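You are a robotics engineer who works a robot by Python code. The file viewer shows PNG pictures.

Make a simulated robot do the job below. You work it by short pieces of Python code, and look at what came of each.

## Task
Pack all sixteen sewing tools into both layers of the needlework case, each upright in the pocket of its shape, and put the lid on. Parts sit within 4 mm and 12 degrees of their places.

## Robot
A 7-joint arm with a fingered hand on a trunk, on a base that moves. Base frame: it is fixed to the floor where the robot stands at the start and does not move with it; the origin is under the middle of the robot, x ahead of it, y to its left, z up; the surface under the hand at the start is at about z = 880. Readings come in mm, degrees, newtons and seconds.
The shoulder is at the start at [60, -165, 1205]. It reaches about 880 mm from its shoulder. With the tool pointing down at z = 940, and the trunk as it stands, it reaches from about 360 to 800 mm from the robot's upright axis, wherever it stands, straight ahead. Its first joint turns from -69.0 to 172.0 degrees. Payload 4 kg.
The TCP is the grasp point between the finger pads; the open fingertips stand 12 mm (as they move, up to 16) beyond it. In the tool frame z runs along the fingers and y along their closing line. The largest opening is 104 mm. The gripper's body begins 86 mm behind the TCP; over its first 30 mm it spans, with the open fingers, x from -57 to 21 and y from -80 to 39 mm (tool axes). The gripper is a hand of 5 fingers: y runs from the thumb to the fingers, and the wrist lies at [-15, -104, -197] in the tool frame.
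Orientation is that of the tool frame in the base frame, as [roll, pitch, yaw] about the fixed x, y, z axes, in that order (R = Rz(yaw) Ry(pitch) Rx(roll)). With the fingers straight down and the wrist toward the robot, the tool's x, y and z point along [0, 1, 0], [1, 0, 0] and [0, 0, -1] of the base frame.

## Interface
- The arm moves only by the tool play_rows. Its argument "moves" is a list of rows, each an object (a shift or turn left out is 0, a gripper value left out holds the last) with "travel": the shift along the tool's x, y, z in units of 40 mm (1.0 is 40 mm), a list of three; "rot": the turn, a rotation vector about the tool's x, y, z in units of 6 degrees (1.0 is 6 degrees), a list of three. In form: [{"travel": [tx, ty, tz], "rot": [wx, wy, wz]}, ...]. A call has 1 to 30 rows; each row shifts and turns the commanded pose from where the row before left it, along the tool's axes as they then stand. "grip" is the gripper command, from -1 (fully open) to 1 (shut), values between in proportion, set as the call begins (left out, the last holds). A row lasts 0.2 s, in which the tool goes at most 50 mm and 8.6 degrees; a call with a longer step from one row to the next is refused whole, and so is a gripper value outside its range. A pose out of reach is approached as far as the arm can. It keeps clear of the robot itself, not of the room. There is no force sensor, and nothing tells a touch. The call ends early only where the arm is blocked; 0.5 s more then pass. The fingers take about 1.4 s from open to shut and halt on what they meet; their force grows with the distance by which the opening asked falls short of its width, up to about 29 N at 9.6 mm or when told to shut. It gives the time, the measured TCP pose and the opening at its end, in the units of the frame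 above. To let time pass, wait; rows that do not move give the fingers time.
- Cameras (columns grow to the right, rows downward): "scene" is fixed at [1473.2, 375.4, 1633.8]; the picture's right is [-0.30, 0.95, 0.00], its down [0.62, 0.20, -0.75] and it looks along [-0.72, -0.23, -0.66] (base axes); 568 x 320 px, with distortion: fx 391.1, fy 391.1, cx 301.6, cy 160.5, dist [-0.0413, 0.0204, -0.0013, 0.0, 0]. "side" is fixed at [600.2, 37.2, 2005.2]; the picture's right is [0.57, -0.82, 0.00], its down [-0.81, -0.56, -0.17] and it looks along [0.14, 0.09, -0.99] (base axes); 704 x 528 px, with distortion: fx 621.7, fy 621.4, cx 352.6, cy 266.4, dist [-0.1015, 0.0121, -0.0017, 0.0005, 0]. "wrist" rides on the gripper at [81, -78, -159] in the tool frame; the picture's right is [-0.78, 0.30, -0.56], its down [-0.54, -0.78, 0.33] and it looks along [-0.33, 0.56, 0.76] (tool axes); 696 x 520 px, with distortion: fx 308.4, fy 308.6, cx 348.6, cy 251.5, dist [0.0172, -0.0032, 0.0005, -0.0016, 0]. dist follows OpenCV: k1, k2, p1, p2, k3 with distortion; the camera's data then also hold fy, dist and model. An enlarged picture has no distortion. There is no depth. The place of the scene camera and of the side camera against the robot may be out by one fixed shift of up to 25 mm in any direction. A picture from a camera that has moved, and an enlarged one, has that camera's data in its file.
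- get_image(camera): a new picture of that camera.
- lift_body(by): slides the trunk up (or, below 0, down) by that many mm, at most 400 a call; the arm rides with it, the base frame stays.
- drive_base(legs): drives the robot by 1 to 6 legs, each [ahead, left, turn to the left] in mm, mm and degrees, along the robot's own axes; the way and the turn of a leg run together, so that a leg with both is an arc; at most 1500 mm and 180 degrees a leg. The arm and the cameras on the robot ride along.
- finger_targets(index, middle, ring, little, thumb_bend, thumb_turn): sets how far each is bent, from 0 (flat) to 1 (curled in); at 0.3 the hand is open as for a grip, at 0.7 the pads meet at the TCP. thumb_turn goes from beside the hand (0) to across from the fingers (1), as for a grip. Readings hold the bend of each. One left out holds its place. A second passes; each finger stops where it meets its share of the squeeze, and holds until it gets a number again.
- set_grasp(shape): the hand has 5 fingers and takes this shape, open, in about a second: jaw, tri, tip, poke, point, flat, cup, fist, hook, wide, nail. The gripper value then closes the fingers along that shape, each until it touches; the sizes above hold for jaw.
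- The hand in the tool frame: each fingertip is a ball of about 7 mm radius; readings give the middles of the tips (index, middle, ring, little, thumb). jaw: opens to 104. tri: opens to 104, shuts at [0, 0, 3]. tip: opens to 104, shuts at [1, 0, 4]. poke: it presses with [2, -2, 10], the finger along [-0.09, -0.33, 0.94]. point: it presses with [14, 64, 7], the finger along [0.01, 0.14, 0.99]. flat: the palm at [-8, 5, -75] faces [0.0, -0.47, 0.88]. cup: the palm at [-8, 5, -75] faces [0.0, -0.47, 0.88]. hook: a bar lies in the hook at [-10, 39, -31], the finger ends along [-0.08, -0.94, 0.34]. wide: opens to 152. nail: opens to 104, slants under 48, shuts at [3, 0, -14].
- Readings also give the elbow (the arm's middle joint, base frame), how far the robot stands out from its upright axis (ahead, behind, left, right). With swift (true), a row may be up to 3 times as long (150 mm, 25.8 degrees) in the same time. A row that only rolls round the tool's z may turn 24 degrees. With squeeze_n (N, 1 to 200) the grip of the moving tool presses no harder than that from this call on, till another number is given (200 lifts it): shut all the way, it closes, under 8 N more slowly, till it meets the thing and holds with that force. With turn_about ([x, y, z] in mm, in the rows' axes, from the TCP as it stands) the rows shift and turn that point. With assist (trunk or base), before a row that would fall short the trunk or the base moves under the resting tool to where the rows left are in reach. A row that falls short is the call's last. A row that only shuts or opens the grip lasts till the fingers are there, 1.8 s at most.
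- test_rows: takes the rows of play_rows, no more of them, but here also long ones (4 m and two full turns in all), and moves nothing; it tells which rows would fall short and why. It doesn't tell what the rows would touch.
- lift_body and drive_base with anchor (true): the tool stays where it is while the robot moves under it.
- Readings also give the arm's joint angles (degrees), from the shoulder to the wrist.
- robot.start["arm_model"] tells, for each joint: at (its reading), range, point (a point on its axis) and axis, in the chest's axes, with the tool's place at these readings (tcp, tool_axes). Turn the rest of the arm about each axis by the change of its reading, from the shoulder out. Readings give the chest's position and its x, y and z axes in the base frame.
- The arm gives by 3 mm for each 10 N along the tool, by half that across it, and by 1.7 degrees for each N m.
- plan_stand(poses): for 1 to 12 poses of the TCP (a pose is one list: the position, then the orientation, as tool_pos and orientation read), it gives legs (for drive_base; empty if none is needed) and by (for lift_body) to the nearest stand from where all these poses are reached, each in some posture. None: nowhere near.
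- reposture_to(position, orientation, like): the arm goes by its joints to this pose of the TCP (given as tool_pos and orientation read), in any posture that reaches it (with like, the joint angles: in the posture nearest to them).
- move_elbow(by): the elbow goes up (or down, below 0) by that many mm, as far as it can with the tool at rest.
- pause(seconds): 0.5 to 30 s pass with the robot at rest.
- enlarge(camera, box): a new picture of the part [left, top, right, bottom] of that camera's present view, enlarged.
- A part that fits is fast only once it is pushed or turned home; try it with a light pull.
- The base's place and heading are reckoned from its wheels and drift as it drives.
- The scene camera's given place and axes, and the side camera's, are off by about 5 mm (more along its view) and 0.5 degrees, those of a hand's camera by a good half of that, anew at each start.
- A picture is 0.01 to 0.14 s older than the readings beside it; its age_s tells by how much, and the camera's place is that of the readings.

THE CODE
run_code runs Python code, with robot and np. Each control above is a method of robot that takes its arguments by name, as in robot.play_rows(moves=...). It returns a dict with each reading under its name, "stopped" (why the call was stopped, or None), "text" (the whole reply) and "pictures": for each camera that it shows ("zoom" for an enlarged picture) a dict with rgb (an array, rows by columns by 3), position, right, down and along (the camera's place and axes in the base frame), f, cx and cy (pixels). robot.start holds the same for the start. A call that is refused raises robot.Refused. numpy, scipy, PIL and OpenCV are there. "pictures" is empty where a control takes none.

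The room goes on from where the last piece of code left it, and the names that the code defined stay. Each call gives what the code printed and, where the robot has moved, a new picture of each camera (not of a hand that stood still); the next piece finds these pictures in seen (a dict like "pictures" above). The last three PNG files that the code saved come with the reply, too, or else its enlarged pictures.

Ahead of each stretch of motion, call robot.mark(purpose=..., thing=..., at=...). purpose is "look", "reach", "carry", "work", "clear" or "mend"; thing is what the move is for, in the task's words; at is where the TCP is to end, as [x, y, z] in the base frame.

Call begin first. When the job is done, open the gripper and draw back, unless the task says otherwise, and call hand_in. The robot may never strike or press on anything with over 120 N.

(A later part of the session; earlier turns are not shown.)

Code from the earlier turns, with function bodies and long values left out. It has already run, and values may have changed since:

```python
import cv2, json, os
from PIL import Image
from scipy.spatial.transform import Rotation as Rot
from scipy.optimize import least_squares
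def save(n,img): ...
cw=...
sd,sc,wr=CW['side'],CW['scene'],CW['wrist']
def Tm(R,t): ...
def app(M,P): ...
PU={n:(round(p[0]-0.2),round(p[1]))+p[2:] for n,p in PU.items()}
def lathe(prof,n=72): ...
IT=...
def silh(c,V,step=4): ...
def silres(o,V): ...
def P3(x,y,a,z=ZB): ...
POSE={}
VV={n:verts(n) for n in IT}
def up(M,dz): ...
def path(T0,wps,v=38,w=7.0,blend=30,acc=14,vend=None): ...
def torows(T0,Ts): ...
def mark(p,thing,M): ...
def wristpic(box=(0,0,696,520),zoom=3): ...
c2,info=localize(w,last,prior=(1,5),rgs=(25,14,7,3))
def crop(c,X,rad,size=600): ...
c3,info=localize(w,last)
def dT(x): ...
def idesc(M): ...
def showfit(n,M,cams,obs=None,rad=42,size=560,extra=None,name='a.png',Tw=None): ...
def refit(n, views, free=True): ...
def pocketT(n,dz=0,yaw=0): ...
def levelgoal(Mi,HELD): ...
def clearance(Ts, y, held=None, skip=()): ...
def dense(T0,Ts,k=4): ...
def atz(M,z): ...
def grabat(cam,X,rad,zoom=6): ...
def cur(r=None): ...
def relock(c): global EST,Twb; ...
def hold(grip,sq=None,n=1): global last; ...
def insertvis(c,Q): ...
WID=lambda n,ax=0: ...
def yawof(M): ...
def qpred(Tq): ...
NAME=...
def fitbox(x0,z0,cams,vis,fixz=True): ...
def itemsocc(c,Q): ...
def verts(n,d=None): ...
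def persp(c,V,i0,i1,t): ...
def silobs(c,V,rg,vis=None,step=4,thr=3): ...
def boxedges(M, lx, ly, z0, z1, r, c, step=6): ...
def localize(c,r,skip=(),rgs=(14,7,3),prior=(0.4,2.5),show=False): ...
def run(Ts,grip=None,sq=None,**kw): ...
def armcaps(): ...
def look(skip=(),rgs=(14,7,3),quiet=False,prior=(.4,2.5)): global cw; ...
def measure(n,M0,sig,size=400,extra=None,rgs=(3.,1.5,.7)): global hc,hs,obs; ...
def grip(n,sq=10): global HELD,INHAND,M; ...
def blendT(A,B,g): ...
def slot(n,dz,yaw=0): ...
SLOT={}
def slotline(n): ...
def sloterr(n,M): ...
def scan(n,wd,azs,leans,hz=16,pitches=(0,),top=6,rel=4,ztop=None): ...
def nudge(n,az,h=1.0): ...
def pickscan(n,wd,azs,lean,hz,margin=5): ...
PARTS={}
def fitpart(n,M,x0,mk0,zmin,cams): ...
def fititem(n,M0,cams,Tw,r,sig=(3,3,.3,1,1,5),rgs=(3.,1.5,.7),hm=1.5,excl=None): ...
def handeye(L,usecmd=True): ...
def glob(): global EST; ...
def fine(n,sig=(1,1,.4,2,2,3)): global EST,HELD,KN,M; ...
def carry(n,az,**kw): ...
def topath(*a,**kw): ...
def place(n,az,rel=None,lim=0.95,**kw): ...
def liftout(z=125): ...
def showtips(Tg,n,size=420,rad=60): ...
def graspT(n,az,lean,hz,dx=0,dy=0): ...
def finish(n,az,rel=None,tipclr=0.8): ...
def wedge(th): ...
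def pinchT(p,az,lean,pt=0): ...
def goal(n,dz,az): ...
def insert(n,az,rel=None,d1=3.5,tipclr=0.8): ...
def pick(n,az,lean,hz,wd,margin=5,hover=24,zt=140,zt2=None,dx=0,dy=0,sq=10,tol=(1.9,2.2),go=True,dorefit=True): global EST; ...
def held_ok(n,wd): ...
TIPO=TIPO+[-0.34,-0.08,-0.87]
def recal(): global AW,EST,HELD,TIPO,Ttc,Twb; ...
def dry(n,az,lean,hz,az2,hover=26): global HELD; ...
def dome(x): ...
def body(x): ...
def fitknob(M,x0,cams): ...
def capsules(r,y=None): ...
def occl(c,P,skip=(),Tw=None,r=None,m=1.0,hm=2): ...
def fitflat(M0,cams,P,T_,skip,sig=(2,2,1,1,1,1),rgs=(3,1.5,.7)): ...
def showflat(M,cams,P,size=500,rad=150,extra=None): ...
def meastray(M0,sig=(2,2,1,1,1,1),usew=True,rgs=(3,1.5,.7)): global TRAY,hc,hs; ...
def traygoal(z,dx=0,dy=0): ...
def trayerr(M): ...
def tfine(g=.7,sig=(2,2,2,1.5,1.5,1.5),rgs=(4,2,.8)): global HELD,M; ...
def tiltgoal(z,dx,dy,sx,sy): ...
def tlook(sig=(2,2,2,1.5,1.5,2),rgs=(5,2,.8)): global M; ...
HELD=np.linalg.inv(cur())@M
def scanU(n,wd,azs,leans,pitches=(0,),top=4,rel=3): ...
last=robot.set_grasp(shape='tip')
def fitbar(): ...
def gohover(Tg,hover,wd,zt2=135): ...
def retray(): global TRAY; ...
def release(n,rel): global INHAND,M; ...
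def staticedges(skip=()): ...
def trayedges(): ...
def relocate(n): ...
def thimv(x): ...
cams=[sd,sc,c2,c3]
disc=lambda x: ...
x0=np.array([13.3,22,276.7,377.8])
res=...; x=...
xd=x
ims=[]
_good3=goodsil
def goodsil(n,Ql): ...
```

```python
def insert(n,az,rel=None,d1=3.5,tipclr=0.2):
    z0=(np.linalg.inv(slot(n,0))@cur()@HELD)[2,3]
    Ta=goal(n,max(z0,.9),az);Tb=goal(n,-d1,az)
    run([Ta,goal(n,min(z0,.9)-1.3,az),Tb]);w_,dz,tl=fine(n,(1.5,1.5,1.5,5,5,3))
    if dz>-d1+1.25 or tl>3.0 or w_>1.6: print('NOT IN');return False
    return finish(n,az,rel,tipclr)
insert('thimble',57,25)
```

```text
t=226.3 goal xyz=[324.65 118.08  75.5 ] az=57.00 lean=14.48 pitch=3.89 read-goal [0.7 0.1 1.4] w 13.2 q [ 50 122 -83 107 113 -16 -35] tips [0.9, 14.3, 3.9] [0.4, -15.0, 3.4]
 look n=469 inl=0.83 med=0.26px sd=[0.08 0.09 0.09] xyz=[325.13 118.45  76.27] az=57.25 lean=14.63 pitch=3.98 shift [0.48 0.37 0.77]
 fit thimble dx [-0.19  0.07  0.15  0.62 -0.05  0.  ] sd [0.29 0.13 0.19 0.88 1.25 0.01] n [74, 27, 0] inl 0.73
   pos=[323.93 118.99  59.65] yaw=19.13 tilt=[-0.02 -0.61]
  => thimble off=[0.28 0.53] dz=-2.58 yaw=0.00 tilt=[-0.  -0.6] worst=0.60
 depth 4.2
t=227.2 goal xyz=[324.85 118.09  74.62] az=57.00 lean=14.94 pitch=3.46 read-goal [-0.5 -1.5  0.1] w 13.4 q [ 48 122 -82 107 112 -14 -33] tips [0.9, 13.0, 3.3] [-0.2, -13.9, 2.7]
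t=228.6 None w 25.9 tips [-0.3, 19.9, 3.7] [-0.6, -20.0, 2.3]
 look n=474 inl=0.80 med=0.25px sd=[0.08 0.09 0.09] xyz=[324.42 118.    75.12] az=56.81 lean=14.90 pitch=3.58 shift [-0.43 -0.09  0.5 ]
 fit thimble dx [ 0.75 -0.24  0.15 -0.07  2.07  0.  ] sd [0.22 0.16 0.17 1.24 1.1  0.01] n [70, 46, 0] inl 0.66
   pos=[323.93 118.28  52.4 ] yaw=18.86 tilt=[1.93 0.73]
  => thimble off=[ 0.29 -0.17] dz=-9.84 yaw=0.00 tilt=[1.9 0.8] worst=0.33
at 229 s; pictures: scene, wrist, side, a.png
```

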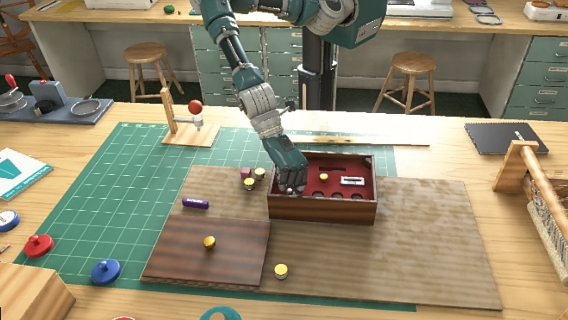

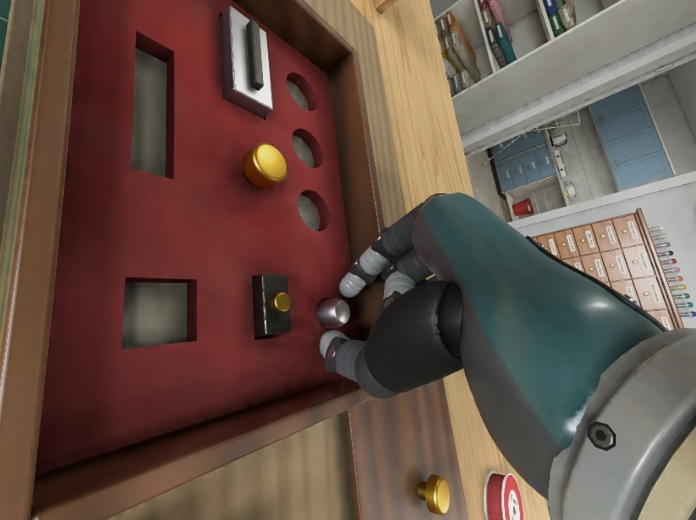

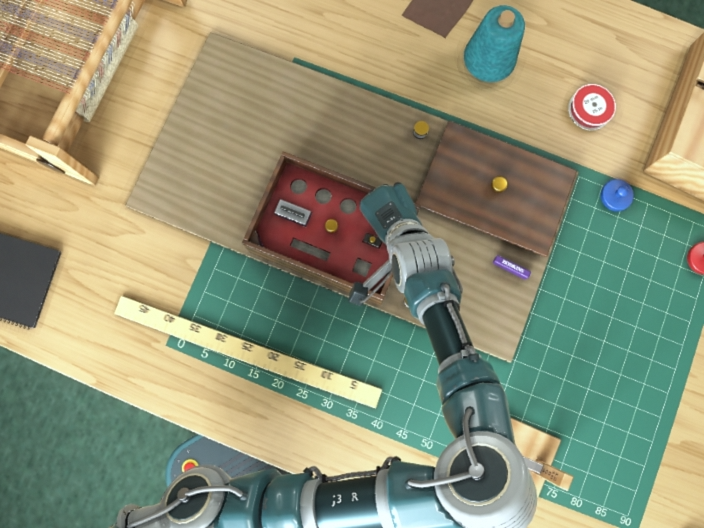

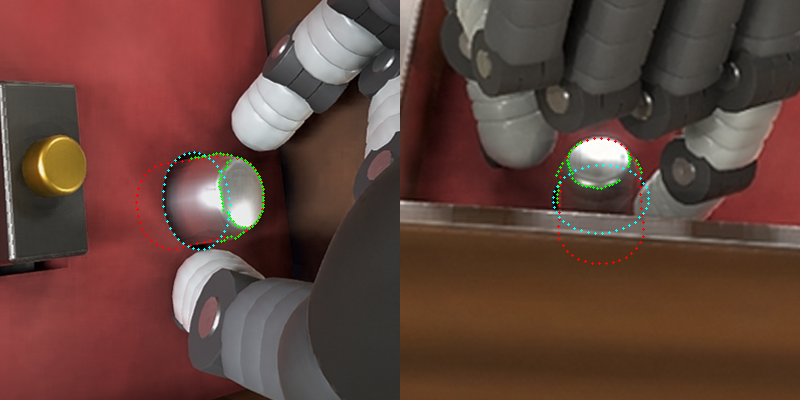

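```python
for n in('spA','spB','spC'): PARTS[n]=(lathe([(13.5,22.35),(13.45,22.4)]),0)
SLOT.update(spA='sp2',spB='sp3',spC='sp1')
scanU('spA',27,range(40,91,10),[0,10,15],top=3)
pickscan('spA',27,[0,15,30],10,15.5)
relocate('spA')
if dry('spA',15,10,15.5,65,hover=26):
    pick('spA',15,10,15.5,27,hover=28,zt=128,dorefit=False)
    Image.open('a.png').save('b.png')
    if held_ok('spA',27): place('spA',65,rel=34,zt=135)
```

```text
spA
   (90, 0, 0, {'wall': 11.8})
   (80, 10, 0, {'trayknob': 15.7, 'wall': 16.9})
   (90, 10, 0, {'wall': 18.4})
0 {} [-58 126 -23  58 144 -15  24] 0.1
15 {} [-56  98  26  58  88 -33  20] 0.0
30 {'lid': 19.4} [ 31  85 -43  54  91 -39 -12] 0.1
 fit spA dx [-0.17  0.02  0.   -0.    0.   -0.  ] sd [0.05 0.05 0.02 0.02 0.02 0.01] n [211, 218] inl 0.98
every row is in reach

 way {'wall': 13.6, 'spA': 14.1}
t=231.5 goal xyz=[517.75 121.54  54.99] az=15.00 lean=10.00 pitch=0.00 read-goal [ 2.9  1.  -0.4] w 24.2 q [-34 100   5  61  90 -35  19] tips [-0.3, 19.9, 3.7] [-0.2, -20.0, 2.5]
 look n=69 inl=0.97 med=0.08px sd=[0.82 1.18 0.85] xyz=[520.13 121.05  55.04] az=15.06 lean=10.09 pitch=0.15 shift [ 2.39 -0.5   0.05]
 clearance {}
t=233.3 goal xyz=[517.75 121.54  26.99] az=15.00 lean=10.00 pitch=-0.00 read-goal [-2.9  0.1  0.4] w 34.9 q [-42 101   7  61  91 -30  22] tips [0.2, 26.5, 3.8] [-0.4, -26.0, 3.4]
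 look n=56 inl=0.98 med=0.16px sd=[0.86 1.1  0.93] xyz=[516.65 123.43  27.56] az=15.07 lean=9.96 pitch=0.08 shift [-1.1   1.89  0.57]
 off in tool [ 1.98 -0.58 -0.93]
t=233.8 goal xyz=[517.75 121.54  26.99] az=15.00 lean=10.00 pitch=-0.00 read-goal [-0.2 -0.  -0.1] w 34.9 q [-42 101   7  60  92 -30  22] tips [0.2, 26.5, 3.8] [-0.4, -26.0, 3.4]
 look n=59 inl=1.00 med=0.10px sd=[0.85 1.09 0.84] xyz=[516.85 121.4   27.44] az=15.01 lean=10.04 pitch=0.03 shift [-0.9  -0.14  0.45]
t=235.1 None w 21.8 tips [1.6, 17.3, 3.7] [-0.1, -20.3, 3.0]
 look n=24 inl=1.00 med=0.19px sd=[0.44 0.6  0.47] xyz=[516.69 121.4   27.3 ] az=15.01 lean=10.04 pitch=0.02 shift [-0.16 -0.   -0.14]
 fit spA dx [-1.03  0.34  0.36 -0.16 -0.26  0.  ] sd [0.16 0.13 0.21 0.46 0.47 0.01] n [127, 7, 0] inl 0.99
   pos=[516.36 121.19   8.56] yaw=0.00 tilt=[-0.26  0.16]
 carry 16 {'tray': 5.1, 'wall': 16.3, 'trayknob': 17.9} release {'tray': -0.4, 'trayknob': 9.1, 'wall': 12.1} (array([ 31, 112, -56, 105, 109, -25, -23]), np.float64(0.3))
t=239.5 goal xyz=[322.05 234.9   85.97] az=65.00 lean=9.82 pitch=-0.19 read-goal [-0.6 -0.5  1.5] w 21.2 q [ 30 112 -56 105 108 -25 -22] tips [0.7, 17.9, 4.6] [1.4, -19.4, 3.0]
 look n=382 inl=0.83 med=0.36px sd=[0.1  0.1  0.09] xyz=[323.27 233.32  86.71] az=64.80 lean=9.63 pitch=-0.02 shift [ 1.22 -1.57  0.74]
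 fit spA dx [ 0.28  0.24 -0.05 -1.62 -1.97  0.  ] sd [0.14 0.11 0.23 0.79 0.91 0.01] n [126, 52, 0] inl 0.72
   pos=[323.74 233.48  67.94] yaw=49.81 tilt=[-2.41 -0.69]
  => spA off=[ 1.85 -0.98] dz=5.70 yaw=0.00 tilt=[-2.4 -0.7] worst=2.09
t=240.5 goal xyz=[322.22 234.56  82.61] az=65.00 lean=7.74 pitch=-1.67 read-goal [ 2.3 -0.9 -0.8] w 21.2 q [ 30 110 -55 103 109 -29 -23] tips [0.7, 17.9, 4.6] [-0.3, -18.5, 2.3]
 look n=351 inl=0.86 med=0.34px sd=[0.11 0.1  0.09] xyz=[321.28 234.92  82.44] az=65.24 lean=7.91 pitch=-1.76 shift [-0.94  0.36 -0.16]
 fit spA dx [ 0.39 -0.18 -0.56 -1.85 -2.31  0.  ] sd [0.15 0.1  0.17 0.44 0.59 0.01] n [127, 45, 0] inl 0.85
   pos=[322.15 235.13  63.13] yaw=50.24 tilt=[-3.02 -0.44]
  => spA off=[0.24 0.65] dz=0.89 yaw=0.00 tilt=[-3.  -0.5] worst=0.69
t=241.2 goal xyz=[322.05 234.42  82.77] az=65.00 lean=5.35 pitch=-3.42 read-goal [-2.3  2.9  1.1] w 21.2 q [ 31 109 -54 101 112 -33 -25] tips [0.7, 17.9, 4.6] [-0.3, -18.5, 2.3]
 look n=357 inl=0.85 med=0.31px sd=[0.1  0.1  0.07] xyz=[321.59 234.81  83.06] az=65.28 lean=5.37 pitch=-3.31 shift [-0.46  0.4   0.29]
 fit spA dx [-0.07 -0.1   0.03 -0.54 -0.37  0.  ] sd [0.2  0.19 0.26 0.84 0.74 0.01] n [120, 22, 0] inl 0.81
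   pos=[321.66 234.77  63.76] yaw=50.13 tilt=[-0.7  -0.03]
  => spA off=[-0.24  0.29] dz=1.52 yaw=0.00 tilt=[-0.7 -0. ] worst=0.38
t=242.2 goal xyz=[322.07 234.53  78.03] az=65.00 lean=4.74 pitch=-3.63 read-goal [ 1.5 -0.3  0.6] w 21.2 q [ 31 108 -54 101 112 -33 -25] tips [0.7, 17.9, 4.6] [-0.3, -18.5, 2.3]
 look n=352 inl=0.84 med=0.32px sd=[0.09 0.1  0.07] xyz=[321.29 234.74  79.15] az=64.83 lean=4.76 pitch=-3.64 shift [-0.77  0.2   1.11]
 fit spA dx [ 0.2  -0.13  0.01  0.31 -0.51  0.  ] sd [0.29 0.3  0.42 1.19 0.87 0.01] n [89, 9, 0] inl 0.98
   pos=[321.4  234.9   59.86] yaw=49.64 tilt=[-0.12 -0.58]
  => spA off=[-0.51  0.41] dz=-2.38 yaw=0.00 tilt=[-0.1 -0.6] worst=0.66
 depth 5.2
t=242.7 goal xyz=[321.84 234.51  76.28] az=65.00 lean=4.90 pitch=-4.21 read-goal [-2.4 -0.2  1. ] w 20.9 q [ 30 108 -54 101 111 -33 -24] tips [0.7, 17.9, 4.6] [-1.4, -17.5, 3.1]
t=244.3 None w 37.2 tips [0.0, 24.5, 3.5] [0.0, -25.5, 2.8]
 look n=344 inl=0.85 med=0.32px sd=[0.09 0.09 0.07] xyz=[321.33 234.56  75.92] az=64.81 lean=4.99 pitch=-4.03 shift [-0.51  0.04 -0.36]
 fit spA dx [ 1.43 -0.59  1.2   0.58  0.63 -0.  ] sd [0.23 0.24 0.35 1.43 1.16 0.01] n [87, 31, 0] inl 0.59
   pos=[323.05 235.17  53.44] yaw=49.82 tilt=[0.85 0.11]
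  => spA off=[1.14 0.7 ] dz=-8.80 yaw=0.00 tilt=[0.8 0.1] worst=1.34
at 244 s; pictures: scene, wrist, side, b.png, a.png
```

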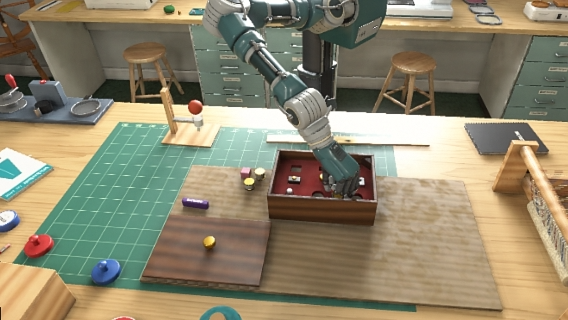

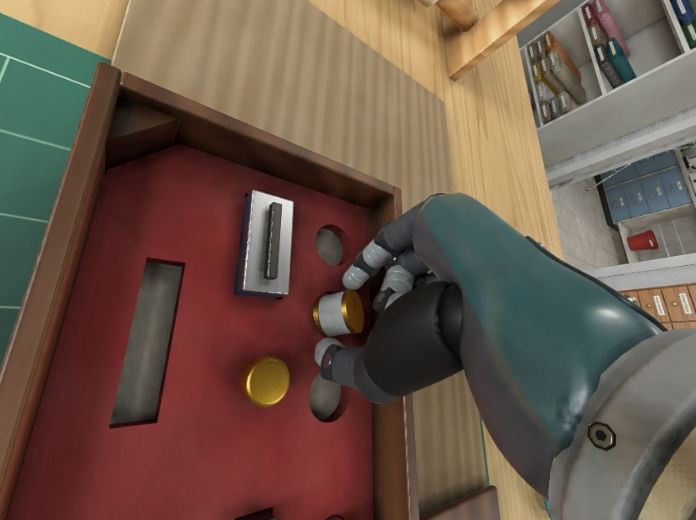

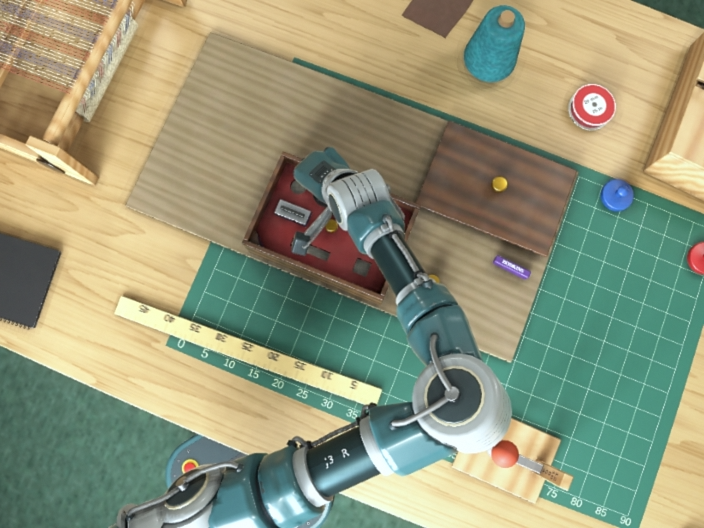

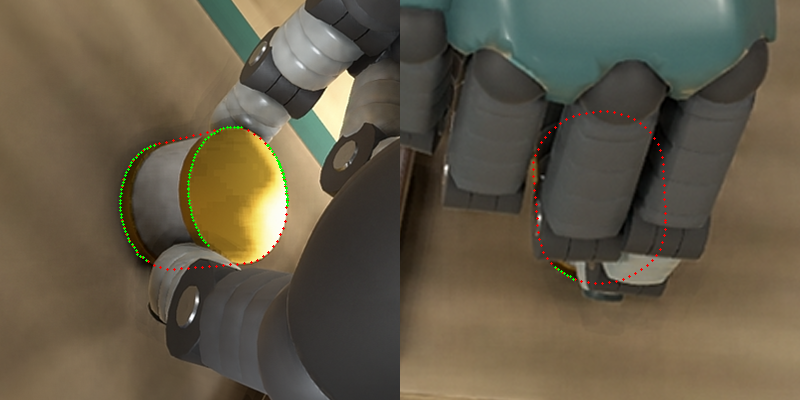

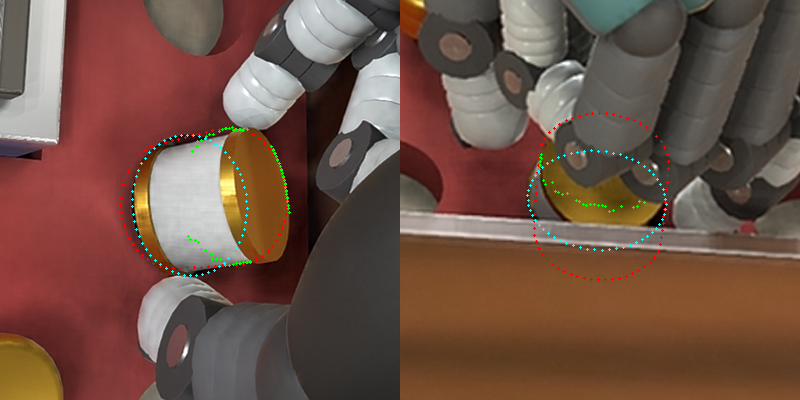

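```python
n='spA';S_=slot(n,0);X=S_[:3,3]+[3,0,6];hc=grabat('scene',X,45);hs=grabat('side',X,45)
def tiltpose(th,ph=0,dx=0,dz=0):
    R=Rot.from_rotvec(np.radians(th)*np.array([-np.sin(np.radians(ph)),np.cos(np.radians(ph)),0])).as_matrix();return Tm(R,S_[:3,3]+[dx,0,dz])
VSP=VV[n].copy();PSP=PARTS[n]
best=[]
for th in (15,25,35):
  for ph in (-25,0,25):
    Mx,obs=fititem(n,tiltpose(th,ph,0,-13.5*np.sin(np.radians(th))),[cw,hc],cur(),last,sig=(4,4,4,15,15,.01));best.append((Mx,obs));print(idesc(Mx))
Mx,obs=best[4];showfit(n,Mx,[cw,hc],obs,rad=32,size=600,extra=slotline(n))
```

```text
fit spA dx [ 2.63  2.44 -1.46 -3.61 -0.68 -0.  ] sd [0.3  0.31 0.2  1.54 0.88 0.01] n [50, 36] inl 0.78
pos=[324.32 236.16  56.87] yaw=0.71 tilt=[12.8  -2.68]
 fit spA dx [ 3.7   0.75 -2.04 -1.72 -5.22  0.  ] sd [0.61 0.32 0.27 1.9  2.26 0.01] n [41, 39] inl 0.74
pos=[326.29 234.78  55.53] yaw=0.08 tilt=[9.72 1.72]
 fit spA dx [ 3.76 -0.79 -2.09  2.55 -3.85  0.  ] sd [0.31 0.3  0.19 1.76 0.94 0.01] n [61, 36] inl 0.69
pos=[326.06 234.08  55.66] yaw=-0.42 tilt=[9.69 3.77]
 fit spA dx [-2.53  0.01  0.3  -8.24  6.96 -0.  ] sd [0.37 0.23 0.25 1.42 0.86 0.01] n [76, 26] inl 0.67
pos=[318.04 232.13  58.33] yaw=3.20 tilt=[28.24 -1.75]
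 fit spA dx [-2.27  0.41 -0.7  -6.95  3.48 -0.  ] sd [0.34 0.17 0.2  0.65 0.39 0.01] n [113, 27] inl 0.91
pos=[318.79 233.08  57.36] yaw=-0.24 tilt=[27.14  6.93]
 fit spA dx [-1.64 -2.2  -0.8   3.1   5.67 -0.  ] sd [0.35 0.2  0.21 0.66 0.4  0.01] n [112, 27] inl 0.90
pos=[318.8  233.11  57.34] yaw=-3.30 tilt=[27.14  6.92]
 fit spA dx [ 2.81 -0.12 -1.55 -6.36 -1.38 -0.  ] sd [0.46 0.36 0.23 1.75 1.   0.01] n [43, 20] inl 0.68
pos=[323.72 233.34  51.22] yaw=4.29 tilt=[28.86 -7.75]
 fit spA dx [-1.34 -1.34  0.9  -5.51  1.57 -0.  ] sd [0.63 0.24 0.19 1.03 0.54 0.01] n [75, 24] inl 0.75
pos=[321.03 231.7   56.3 ] yaw=-0.09 tilt=[33.98  5.5 ]
 fit spA dx [ 2.39  0.33 -0.48  1.82  3.29  0.  ] sd [1.24 0.36 0.4  1.24 0.49 0.01] n [63, 10] inl 0.84
pos=[322.92 235.05  53.13] yaw=-5.72 tilt=[32.64 11.87]
at 244 s; pictures: a.png
```

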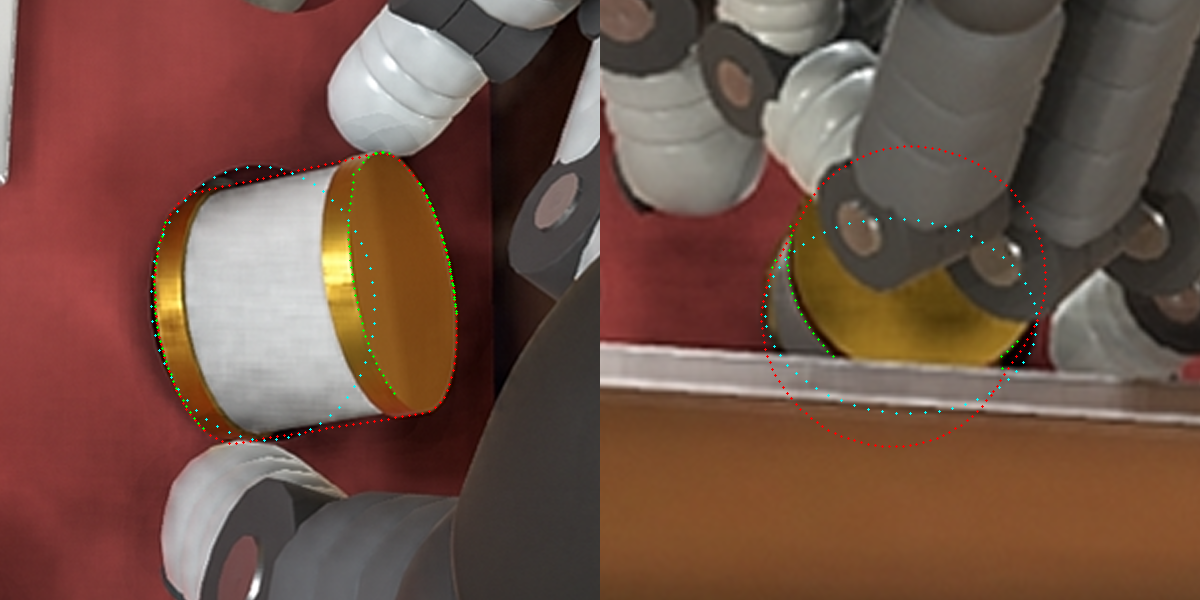

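```python
import glob as _g,re
fs=sorted(_g.glob('*_zoom.png'),key=lambda s:int(s.split('_')[0]))[-130:]
sz=[Image.open(f).size[0] for f in fs]
# groups of 16 hand-camera tiles; tile 9 or so holds the pinch
grp=[];curg=[]
for f,s in zip(fs,sz):
    if s==696: curg.append(f)
    elif curg: grp.append(curg);curg=[]
print([len(g) for g in grp]);print(Image.open(grp[-1][9]).info)
ims=[]
for g in grp[-5:]:
    if len(g)<16: continue
    g=g[-16:];a=np.array(Image.open(g[9]).convert('RGB'));ims.append(cv2.resize(a[60:400,360:696],None,fx=1.15,fy=1.15))
save('a.png',np.hstack(ims[-4:]))
```

```text
[]
Traceback (most recent call last):
  File "code98", line 10, in <module>
    print([len(g) for g in grp]);print(Image.open(grp[-1][9]).info)
                                                  ~~~^^^^
IndexError: list index out of range
at 244 s; pictures: none, as the robot has not moved
```

```python
print(os.getcwd(),len(os.listdir('.')),sorted(os.listdir('.'))[:12],sorted(os.listdir('.'))[-12:])
```

```text
/workdir/runs/start0 16 ['.link', '.mark', '.new', '.shown', 'a.png', 'b.png', 'c.png', 'h0c.png', 'h0s.png', 'now.json', 'pics', 'printed.txt'] ['a.png', 'b.png', 'c.png', 'h0c.png', 'h0s.png', 'now.json', 'pics', 'printed.txt', 'scene0.png', 'side0.png', 'w0.png', 'wr0.png']
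at 244 s; pictures: none, as the robot has not moved
```

```python
fs=sorted(_g.glob('pics/*_zoom.png'),key=lambda s:int(os.path.basename(s).split('_')[0]))[-130:]
sz=[Image.open(f).size[0] for f in fs];grp=[];curg=[]
for f,s in zip(fs,sz):
    if s==696: curg.append(f)
    elif curg: grp.append(curg);curg=[]
print([len(g) for g in grp])
ims=[]
for g in grp[-5:]:
    if len(g)<16: continue
    g=g[-16:];a=np.array(Image.open(g[9]).convert('RGB'));ims.append(cv2.resize(a[60:400,360:696],None,fx=1.15,fy=1.15))
save('a.png',np.hstack(ims[-4:]))
```

```text
[36, 16, 16, 16, 16, 16]
at 244 s; pictures: a.png
```

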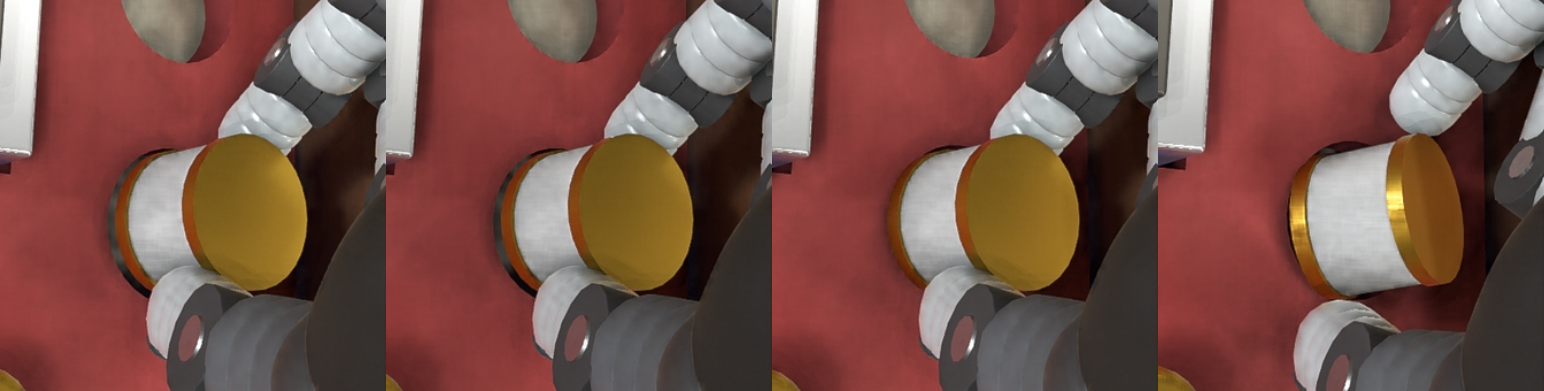

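```python
import inspect
from PIL import Image
Image.fromarray(np.zeros((8,8,3),np.uint8)).save('a.png')
```

```text
at 244 s; pictures: a.png
```

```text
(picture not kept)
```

```python
Image.fromarray(np.zeros((8,8,3),np.uint8)).save('a.png')
```

```text
at 244 s; pictures: a.png
```

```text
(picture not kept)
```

```python
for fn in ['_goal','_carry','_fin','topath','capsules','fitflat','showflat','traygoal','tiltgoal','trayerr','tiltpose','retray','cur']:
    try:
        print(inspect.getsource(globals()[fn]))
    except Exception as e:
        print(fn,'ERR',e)
print(last['text'])
print(IT);print(PU);print(PARTS.get('spA'))
Image.fromarray(np.zeros((8,8,3),np.uint8)).save('a.png')
```

```text
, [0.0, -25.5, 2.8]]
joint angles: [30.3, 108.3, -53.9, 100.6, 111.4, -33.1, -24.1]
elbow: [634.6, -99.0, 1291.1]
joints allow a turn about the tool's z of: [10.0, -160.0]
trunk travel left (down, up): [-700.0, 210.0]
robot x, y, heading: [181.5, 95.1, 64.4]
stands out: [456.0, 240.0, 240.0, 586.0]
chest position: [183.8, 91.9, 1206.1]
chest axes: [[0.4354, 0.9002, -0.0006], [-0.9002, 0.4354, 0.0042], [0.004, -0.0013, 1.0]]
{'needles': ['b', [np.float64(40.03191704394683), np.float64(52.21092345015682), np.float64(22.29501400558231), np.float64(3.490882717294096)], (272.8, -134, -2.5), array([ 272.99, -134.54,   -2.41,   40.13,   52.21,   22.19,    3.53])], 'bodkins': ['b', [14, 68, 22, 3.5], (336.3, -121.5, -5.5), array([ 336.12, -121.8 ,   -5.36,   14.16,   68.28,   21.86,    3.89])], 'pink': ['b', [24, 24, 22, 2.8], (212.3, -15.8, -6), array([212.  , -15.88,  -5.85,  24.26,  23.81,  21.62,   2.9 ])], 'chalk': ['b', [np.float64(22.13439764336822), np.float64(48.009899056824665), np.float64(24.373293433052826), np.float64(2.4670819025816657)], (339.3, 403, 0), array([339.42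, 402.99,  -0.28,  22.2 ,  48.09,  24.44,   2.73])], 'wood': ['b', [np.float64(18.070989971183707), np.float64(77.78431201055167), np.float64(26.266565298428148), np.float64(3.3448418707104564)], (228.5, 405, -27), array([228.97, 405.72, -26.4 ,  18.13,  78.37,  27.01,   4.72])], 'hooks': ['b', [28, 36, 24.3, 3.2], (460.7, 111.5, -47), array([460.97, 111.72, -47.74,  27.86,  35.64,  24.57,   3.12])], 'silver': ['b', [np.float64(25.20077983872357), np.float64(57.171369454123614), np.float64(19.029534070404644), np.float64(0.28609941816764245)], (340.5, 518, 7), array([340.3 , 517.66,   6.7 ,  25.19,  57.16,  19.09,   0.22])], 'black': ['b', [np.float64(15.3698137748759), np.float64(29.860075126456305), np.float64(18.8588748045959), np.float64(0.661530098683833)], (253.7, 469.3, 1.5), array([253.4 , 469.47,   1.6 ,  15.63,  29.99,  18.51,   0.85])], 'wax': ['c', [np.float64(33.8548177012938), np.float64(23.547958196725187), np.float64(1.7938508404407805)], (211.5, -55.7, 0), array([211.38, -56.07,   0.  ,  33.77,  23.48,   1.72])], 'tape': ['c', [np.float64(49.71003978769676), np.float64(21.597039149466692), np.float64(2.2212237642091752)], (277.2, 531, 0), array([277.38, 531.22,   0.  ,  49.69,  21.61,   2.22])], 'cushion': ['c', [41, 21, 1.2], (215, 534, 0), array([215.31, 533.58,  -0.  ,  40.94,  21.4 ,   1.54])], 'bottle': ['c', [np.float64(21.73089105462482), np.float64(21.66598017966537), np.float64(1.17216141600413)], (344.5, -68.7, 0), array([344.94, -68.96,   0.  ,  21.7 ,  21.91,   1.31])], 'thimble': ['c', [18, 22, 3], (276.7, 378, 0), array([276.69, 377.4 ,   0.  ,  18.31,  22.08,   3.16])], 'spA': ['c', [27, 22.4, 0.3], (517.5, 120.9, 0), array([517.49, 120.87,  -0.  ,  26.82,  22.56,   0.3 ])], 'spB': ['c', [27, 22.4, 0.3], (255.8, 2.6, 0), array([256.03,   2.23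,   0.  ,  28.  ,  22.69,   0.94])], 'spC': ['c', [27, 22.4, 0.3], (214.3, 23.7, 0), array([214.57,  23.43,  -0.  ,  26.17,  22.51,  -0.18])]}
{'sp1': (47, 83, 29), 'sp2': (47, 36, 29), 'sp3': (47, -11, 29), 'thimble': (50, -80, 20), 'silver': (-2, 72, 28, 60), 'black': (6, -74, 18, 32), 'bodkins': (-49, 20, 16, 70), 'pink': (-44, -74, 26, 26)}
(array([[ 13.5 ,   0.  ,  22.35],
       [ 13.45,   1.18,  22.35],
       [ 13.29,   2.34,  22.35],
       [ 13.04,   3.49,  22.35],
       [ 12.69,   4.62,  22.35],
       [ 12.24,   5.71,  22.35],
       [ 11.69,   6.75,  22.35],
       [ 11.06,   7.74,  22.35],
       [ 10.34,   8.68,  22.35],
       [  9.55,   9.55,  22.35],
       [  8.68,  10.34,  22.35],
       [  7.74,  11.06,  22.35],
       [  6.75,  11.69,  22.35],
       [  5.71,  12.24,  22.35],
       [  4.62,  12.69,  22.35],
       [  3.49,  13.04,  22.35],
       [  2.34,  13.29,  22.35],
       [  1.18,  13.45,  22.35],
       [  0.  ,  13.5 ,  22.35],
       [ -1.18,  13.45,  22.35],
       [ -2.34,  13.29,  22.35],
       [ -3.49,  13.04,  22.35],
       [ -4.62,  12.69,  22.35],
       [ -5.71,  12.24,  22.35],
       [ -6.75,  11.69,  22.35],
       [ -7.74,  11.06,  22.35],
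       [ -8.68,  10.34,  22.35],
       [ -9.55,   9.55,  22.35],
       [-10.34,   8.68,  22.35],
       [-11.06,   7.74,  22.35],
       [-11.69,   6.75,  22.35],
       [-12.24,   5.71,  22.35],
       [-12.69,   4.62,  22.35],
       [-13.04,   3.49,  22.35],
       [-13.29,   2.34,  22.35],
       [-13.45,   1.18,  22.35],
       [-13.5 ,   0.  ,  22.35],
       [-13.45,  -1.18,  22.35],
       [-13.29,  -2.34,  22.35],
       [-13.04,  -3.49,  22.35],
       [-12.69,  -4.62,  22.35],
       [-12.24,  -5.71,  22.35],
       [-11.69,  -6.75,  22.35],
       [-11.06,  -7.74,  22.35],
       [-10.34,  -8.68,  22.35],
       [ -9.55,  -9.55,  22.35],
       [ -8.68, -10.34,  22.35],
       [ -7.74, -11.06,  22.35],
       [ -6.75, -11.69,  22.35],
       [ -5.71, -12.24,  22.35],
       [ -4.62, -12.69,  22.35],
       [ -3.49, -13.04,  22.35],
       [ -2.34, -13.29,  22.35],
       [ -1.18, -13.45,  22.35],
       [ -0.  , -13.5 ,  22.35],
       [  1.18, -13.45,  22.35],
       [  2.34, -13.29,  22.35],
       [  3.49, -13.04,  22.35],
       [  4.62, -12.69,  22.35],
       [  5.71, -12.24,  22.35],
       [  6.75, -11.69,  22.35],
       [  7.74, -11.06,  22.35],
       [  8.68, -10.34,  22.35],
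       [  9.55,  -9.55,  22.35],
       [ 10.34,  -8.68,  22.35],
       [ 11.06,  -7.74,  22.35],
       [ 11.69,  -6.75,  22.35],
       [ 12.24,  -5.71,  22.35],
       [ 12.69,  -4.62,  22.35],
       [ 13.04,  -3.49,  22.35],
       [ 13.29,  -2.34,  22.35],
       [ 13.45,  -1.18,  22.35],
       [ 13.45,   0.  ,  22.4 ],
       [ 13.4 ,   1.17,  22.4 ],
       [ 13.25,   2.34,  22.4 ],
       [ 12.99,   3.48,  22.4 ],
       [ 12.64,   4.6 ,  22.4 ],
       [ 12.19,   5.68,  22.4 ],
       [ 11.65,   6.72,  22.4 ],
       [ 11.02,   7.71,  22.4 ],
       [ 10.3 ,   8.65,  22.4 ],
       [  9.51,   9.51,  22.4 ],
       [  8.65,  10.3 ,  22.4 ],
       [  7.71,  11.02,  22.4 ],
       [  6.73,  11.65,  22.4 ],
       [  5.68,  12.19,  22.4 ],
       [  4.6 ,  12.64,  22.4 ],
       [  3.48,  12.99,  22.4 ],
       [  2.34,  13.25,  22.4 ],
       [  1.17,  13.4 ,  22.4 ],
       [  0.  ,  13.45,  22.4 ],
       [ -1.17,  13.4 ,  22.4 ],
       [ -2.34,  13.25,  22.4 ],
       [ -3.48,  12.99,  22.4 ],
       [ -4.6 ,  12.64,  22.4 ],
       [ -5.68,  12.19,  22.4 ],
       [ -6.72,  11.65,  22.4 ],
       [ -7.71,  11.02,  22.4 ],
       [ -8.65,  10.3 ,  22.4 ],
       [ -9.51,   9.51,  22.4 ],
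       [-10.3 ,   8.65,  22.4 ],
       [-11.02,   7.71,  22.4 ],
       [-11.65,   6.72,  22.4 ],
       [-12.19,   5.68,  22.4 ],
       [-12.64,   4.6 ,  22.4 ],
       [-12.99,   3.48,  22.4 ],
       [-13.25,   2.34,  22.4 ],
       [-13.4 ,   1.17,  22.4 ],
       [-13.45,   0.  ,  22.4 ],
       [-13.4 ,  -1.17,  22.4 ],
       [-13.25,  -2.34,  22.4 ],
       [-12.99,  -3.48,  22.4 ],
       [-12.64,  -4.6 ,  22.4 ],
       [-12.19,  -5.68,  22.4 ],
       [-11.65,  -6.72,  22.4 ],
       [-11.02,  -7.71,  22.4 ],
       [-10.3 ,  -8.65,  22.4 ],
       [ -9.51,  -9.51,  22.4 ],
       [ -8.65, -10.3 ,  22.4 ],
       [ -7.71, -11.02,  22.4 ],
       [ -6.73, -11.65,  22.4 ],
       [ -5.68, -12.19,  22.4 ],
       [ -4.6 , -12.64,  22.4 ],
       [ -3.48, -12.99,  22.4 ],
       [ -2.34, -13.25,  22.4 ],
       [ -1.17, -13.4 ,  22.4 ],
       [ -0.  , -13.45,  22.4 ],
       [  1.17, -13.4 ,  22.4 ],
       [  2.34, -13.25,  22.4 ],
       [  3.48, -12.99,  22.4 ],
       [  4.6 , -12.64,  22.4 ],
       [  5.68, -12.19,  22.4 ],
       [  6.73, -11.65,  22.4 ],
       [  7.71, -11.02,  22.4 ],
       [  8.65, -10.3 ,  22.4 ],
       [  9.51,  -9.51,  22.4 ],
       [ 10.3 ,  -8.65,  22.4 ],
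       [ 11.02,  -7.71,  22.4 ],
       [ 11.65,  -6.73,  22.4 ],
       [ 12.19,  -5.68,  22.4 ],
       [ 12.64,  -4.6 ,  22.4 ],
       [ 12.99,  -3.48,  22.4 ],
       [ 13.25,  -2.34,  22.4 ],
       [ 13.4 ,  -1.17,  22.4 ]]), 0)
at 244 s; pictures: a.png
```

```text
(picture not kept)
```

```python
print(last['text'][:900]);print('TIPO',TIPO)
print(Mx.round(3))
X=np.array([321.,234,66])
hc=grabat('scene',X,45);hs=grabat('side',X,45);w_=wristpic()
save('a.png',np.hstack([crop(cw,X,40,600)['rgb'],crop(hc,X,40,600)['rgb'],crop(hs,X,40,600)['rgb']]))
```

```text
t: 244.3
tool_pos: [828.7, 229.3, 956.4]
orientation: [-176.1, 4.9, 166.2]
gripper_width: 37.2
shape: tip
bend: [0.55, 0.93, 0.96, 0.97, 0.56, 1.0]
fingertips: [[0.0, 24.5, 3.5], [-8.9, -3.9, -47.5], [-25.5, -6.6, -56.5], [-36.2, -7.1, -62.8], [0.0, -25.5, 2.8]]
joint angles: [30.3, 108.3, -53.9, 100.6, 111.4, -33.1, -24.1]
elbow: [634.6, -99.0, 1291.1]
joints allow a turn about the tool's z of: [10.0, -160.0]
trunk travel left (down, up): [-700.0, 210.0]
robot x, y, heading: [181.5, 95.1, 64.4]
stands out: [456.0, 240.0, 240.0, 586.0]
chest position: [183.8, 91.9, 1206.1]
chest axes: [[0.4354, 0.9002, -0.0006], [-0.9002, 0.4354, 0.0042], [0.004, -0.0013, 1.0]]
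TIPO [ 0.06 -0.58  0.33]
[[  0.88  -0.05   0.47 318.79]
 [ -0.     0.99   0.12 233.08]
 [ -0.48  -0.11   0.87  57.36]
 [  0.     0.     0.     1.  ]]
at 244 s; pictures: a.png
```

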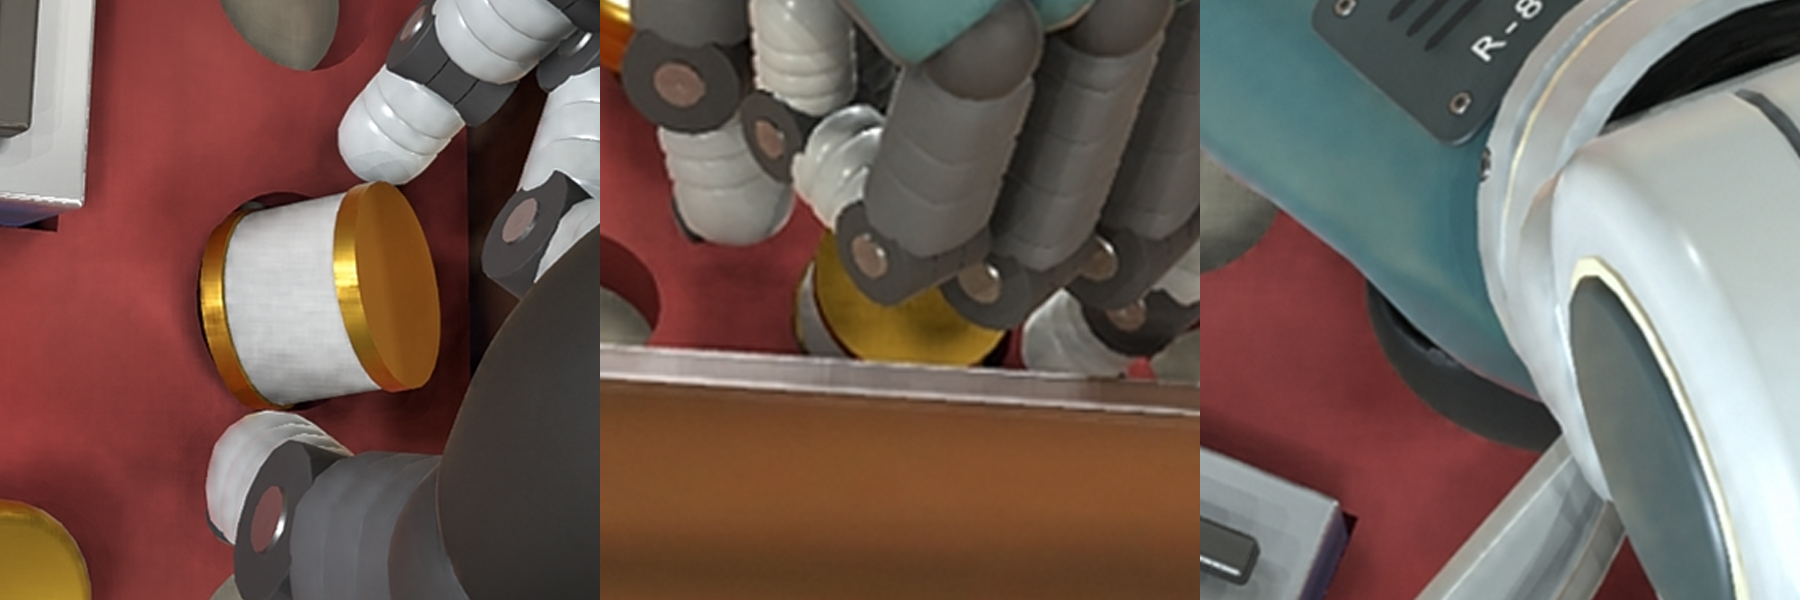

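```python
n='spA';POSE[n]=Mx.copy()
ax=Mx[:3,2];td=np.degrees(np.arctan2(ax[1],ax[0]));tl=np.degrees(np.arccos(ax[2]));print(td,tl)
p=Mx[:3,3]+16.3*ax;print(p)
def distcyl(M,P,r=13.5,h=22.4):
    q=app(np.linalg.inv(M),P);return np.hypot(np.maximum(np.hypot(q[:,0],q[:,1])-r,0),np.maximum(np.maximum(q[:,2]-h,-q[:,2]),0))
for L0 in (0,-5,-10,-15,-20):
  for pt in (0,-3):
    Tg=pinchT(p,td+90,L0,pt)
    Ts=dense(cur(),[Tg],10)
    C=capsules(None,25);S=np.vstack([np.c_[np.linspace(a,b,6),np.full(6,r_)] for a,b,r_ in C])
    d=[ (distcyl(Mx,app(T_,S[:,:3]))-S[:,3]).min() for T_ in Ts]
    Te=pinchT(slot(n,12)[:3,3],td+90,L0+tl,pt)
    print(L0,pt,clearance(Ts,25,None,(n,)),np.round(min(d),1),qpred(Tg),'| end',clearance([Te,up(Te,-4)],21,None,(n,)),qpred(Te))
save('a.png',crop(cw,X,40,300)['rgb'])
```

```text
14.329079895121676 29.26484515490647
[326.51 235.06  71.58]
0 0 {'tray': 0.9, 'wall': 11.2, 'trayknob': 14.7} 0.8 (array([ 49,  94, -62,  76, 133, -68, -80]), np.float64(0.0)) | end {'tray': -0.0, 'silver': 10.3, 'wall': 19.8} (array([ 59, 109, -81, 102, 134, -31, -96]), np.float64(0.0))
0 -3 {'tray': 0.3, 'wall': 11.1, 'trayknob': 14.8} 0.8 (array([ 48,  93, -59,  77, 128, -68, -77]), np.float64(0.0)) | end {'tray': -0.7, 'silver': 9.7, 'trayknob': 19.9} (array([ 53, 109, -76, 103, 128, -29, -89]), np.float64(0.2))
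-5 0 {'tray': 0.8, 'wall': 9.5, 'trayknob': 14.9} 0.8 (array([ 51,  90, -62,  71, 131, -75, -78]), np.float64(0.0)) | end {'tray': 0.0, 'silver': 12.1, 'wall': 19.8} (array([ 55, 107, -76,  98, 135, -36, -93]), np.float64(0.0))
-5 -3 {'tray': 0.2, 'wall': 8.4, 'trayknob': 14.9} 0.8 (array([ 50,  90, -59,  72, 127, -75, -75]), np.float64(0.0)) | end {'tray': -0.8, 'silver': 11.5} (array([ 50, 107, -72, 100, 130, -35, -87]), np.float64(0.1))
-10 0 {'tray': 0.6, 'wall': 6.2, 'trayknob': 15.0} 0.8 (array([ 54,  86, -61,  65, 130, -81, -76]), np.float64(0.0)) | end {'tray': 0.0, 'silver': 13.7, 'wall': 19.8} (array([ 51, 105, -72,  95, 136, -42, -91]), np.float64(0.2))
-10 -3 {'tray': -0.0, 'wall': 5.0, 'trayknob': 15.1} 0.8 (array([ 52,  86, -59,  66, 126, -82, -73]), np.float64(0.0)) | end {'tray': -0.8, 'silver': 13.2} (array([ 48, 105, -68,  96, 131, -41, -85]), np.float64(0.1))
-15 0 {'tray': 0.4, 'wall': 3.0, 'trayknob': 15.2} 0.8 (array([ 56,  83, -61,  59, 129, -88, -74]), np.float64(0.1)) | end {'tray': 0.0, 'silver': 15.3, 'wall': 19.7} (array([ 49, 103, -68,  91, 136, -48, -88]), np.float64(0.0))
-15 -3 {'tray': -0.2, 'wall': 1.7, 'trayknob': 15.2} 0.9 (array([ 55,  82, -58,  60, 124, -89, -72]), np.float64(0.1)) | end {'tray': -0.8, 'silver': 14.7, 'wall': 20.0} (array([ 46, 103, -65,  92, 131, -48, -83]), np.float64(0.0))
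-20 0 {'wall': -0.4, 'tray': 0.2, 'trayknob': 15.3} 0.9 (array([ 58,  79, -61,  52, 127, -94, -73]), np.float64(0.2)) | end {'tray': 0.0, 'silver': 16.6, 'wall': 19.3} (array([ 48, 100, -65,  86, 135, -55, -85]), np.float64(0.1))
-20 -3 {'wall': -1.6, 'tray': -0.4, 'trayknob': 15.4} 0.9 (array([ 57,  78, -58,  53, 123, -96, -71]), np.float64(0.2)) | end {'tray': -0.8, 'silver': 16.1, 'wall': 19.5} (array([ 46, 100, -62,  88, 131, -55, -81]), np.float64(0.1))
at 244 s; pictures: a.png
```

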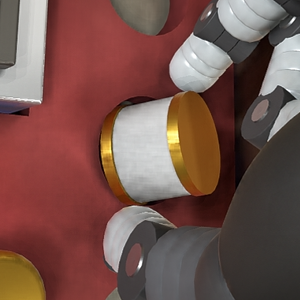

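```python
print([j['range'] for j in robot.start['arm_model']['joints']] if 'joints' in robot.start['arm_model'] else robot.start['arm_model'])
n='spA';cwA=cw;TA=cur().copy();rA=last
p=Mx[:3,3]+17.2*ax;Tg=pinchT(p,td+90,-6,0)
Tmid=blendT(cur(),Tg,.5);Tmid[:3,3]=cur()[:3,3]*.25+Tg[:3,3]*.75;Tmid[2,3]=cur()[2,3]+.3
Ts=path(cur(),[Tmid,Tg],v=20,w=6.5,acc=9,blend=3)
C=capsules(None,25);S=np.vstack([np.c_[np.linspace(a,b,6),np.full(6,r_)] for a,b,r_ in C])
print(len(Ts),[round((distcyl(Mx,app(T_,S[:,:3]))-S[:,3]).min(),1) for T_ in [cur()]+Ts],clearance(Ts,25,None,(n,)))
print(robot.test_rows(moves=torows(cur(),Ts))['text'][:200])
save('a.png',crop(cw,X,40,300)['rgb'])
```

```text
{'at': [-15.87, 130.69, 27.25, 125.72, 92.03, -50.63, 62.43], 'range': [[-66.0, 170.0], [-23.0, 147.0], [-147.0, 147.0], [2.0, 144.0], [-164.0, 164.0], [-115.0, 115.0], [-172.0, 172.0]], 'point': [[58.0, -91.5, 0.3], [58.0, -161.5, 0.5], [76.1, -238.6, 64.7], [137.3, -412.7, 216.4], [219.7, -351.4, 197.6], [364.9, -202.5, 133.8], [398.1, -202.7, 89.9]], 'axis': [[0.0, -1.0, 0.0029], [-0.9623, 0.0008, 0.2719], [0.1773, -0.7564, 0.6297], [-0.2573, 0.5819, 0.7715], [0.6677, 0.6841, -0.2934], [0.7072, -0.46, 0.5369], [0.6032, -0.0036, -0.7976]], 'slides': [False, False, False, False, False, False, False], 'tcp': [469.7, -188.5, -63.3], 'tool_axes': [[-0.0004, 1.0, -0.0049], [1.0, 0.0004, 0.0017], [0.0017, -0.0049, -1.0]]}
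9 [np.float64(0.1), np.float64(0.4), np.float64(1.1), np.float64(2.0), np.float64(2.7), np.float64(3.2), np.float64(3.2), np.float64(3.1), np.float64(3.0), np.float64(3.0)] {'tray': 0.9, 'wall': 9.5, 'trayknob': 13.5}
every row is in reach
fingertips at the last pose, as now bent (base frame): [[823.0, 254.0, 952.0], [847.0, 234.0, 1003.0], [865.0, 239.0, 1009.0], [875.0, 243.0, 1015.0], [844.0, 209.0, 953.0]]
at 244 s; pictures: scene, wrist, side, a.png
```

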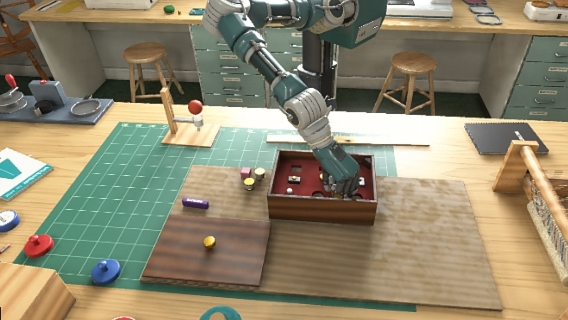

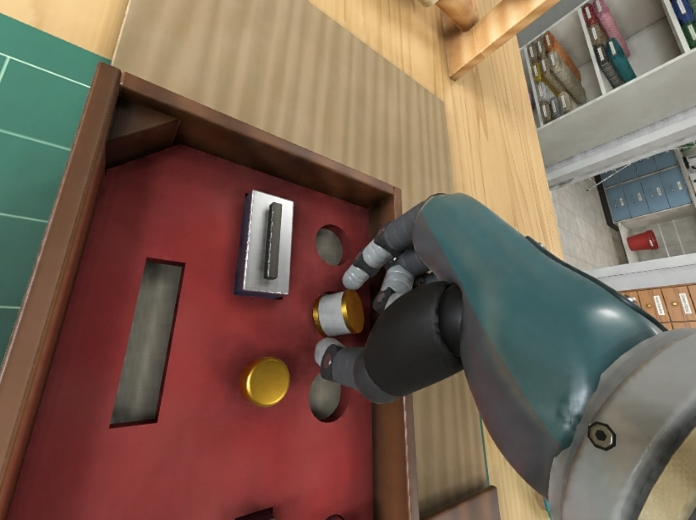

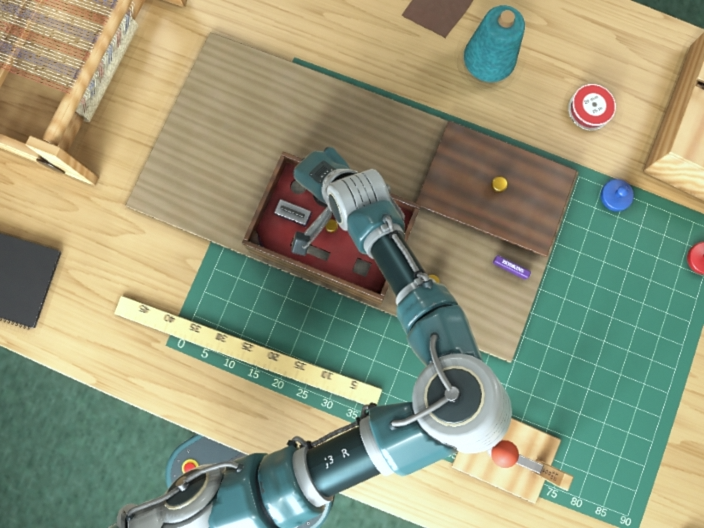

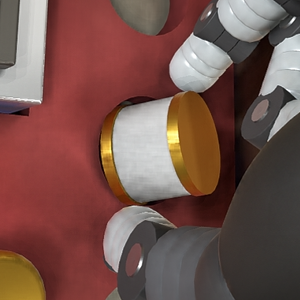

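```python
mark('mend',NAME[n],Tg)
Tg=up(Tg,.5);Ts=path(cur(),[Tmid,Tg],v=20,w=6.5,acc=9,blend=3)
run(Ts+[Tg])
look(skip=(n,))
M=measure(n,Mx,(2,2,2,4,4,1),size=600,extra=slotline(n));print(M.round(2))
print('bobbin in tool',app(np.linalg.inv(cur())@M,[[0,0,0],[0,0,17],[0,0,22.4]]).round(1))
```

```text
t=246.4 goal xyz=[327.19 235.83  76.17] az=104.33 lean=-6.00 pitch=-0.00 read-goal [0.2 0.8 0.8] w 33.9 q [ 43  90 -52  71 130 -76 -76] tips [0.0, 24.5, 3.5] [0.0, -25.5, 2.8]
 look n=395 inl=0.65 med=0.63px sd=[0.18 0.1  0.08] xyz=[327.52 236.41  75.96] az=104.23 lean=-6.12 pitch=-0.09 shift [ 0.34  0.59 -0.21]
 fit spA dx [-0.75  0.13 -0.42  2.52 -6.77 -0.  ] sd [0.14 0.12 0.14 0.67 0.45 0.01] n [148, 52, 151] inl 0.76
   pos=[319.5  233.82  56.53] yaw=0.49 tilt=[21.13  4.41]
[[  0.93  -0.04   0.37 319.5 ]
 [  0.01   1.     0.08 233.82]
 [ -0.37  -0.07   0.93  56.53]
 [  0.     0.     0.     1.  ]]
bobbin in tool [[ 6.3 -0.5 20.2]
 [ 1.6 -0.8  3.9]
 [ 0.1 -0.9 -1.3]]
at 246 s; pictures: scene, wrist, side, a.png
```

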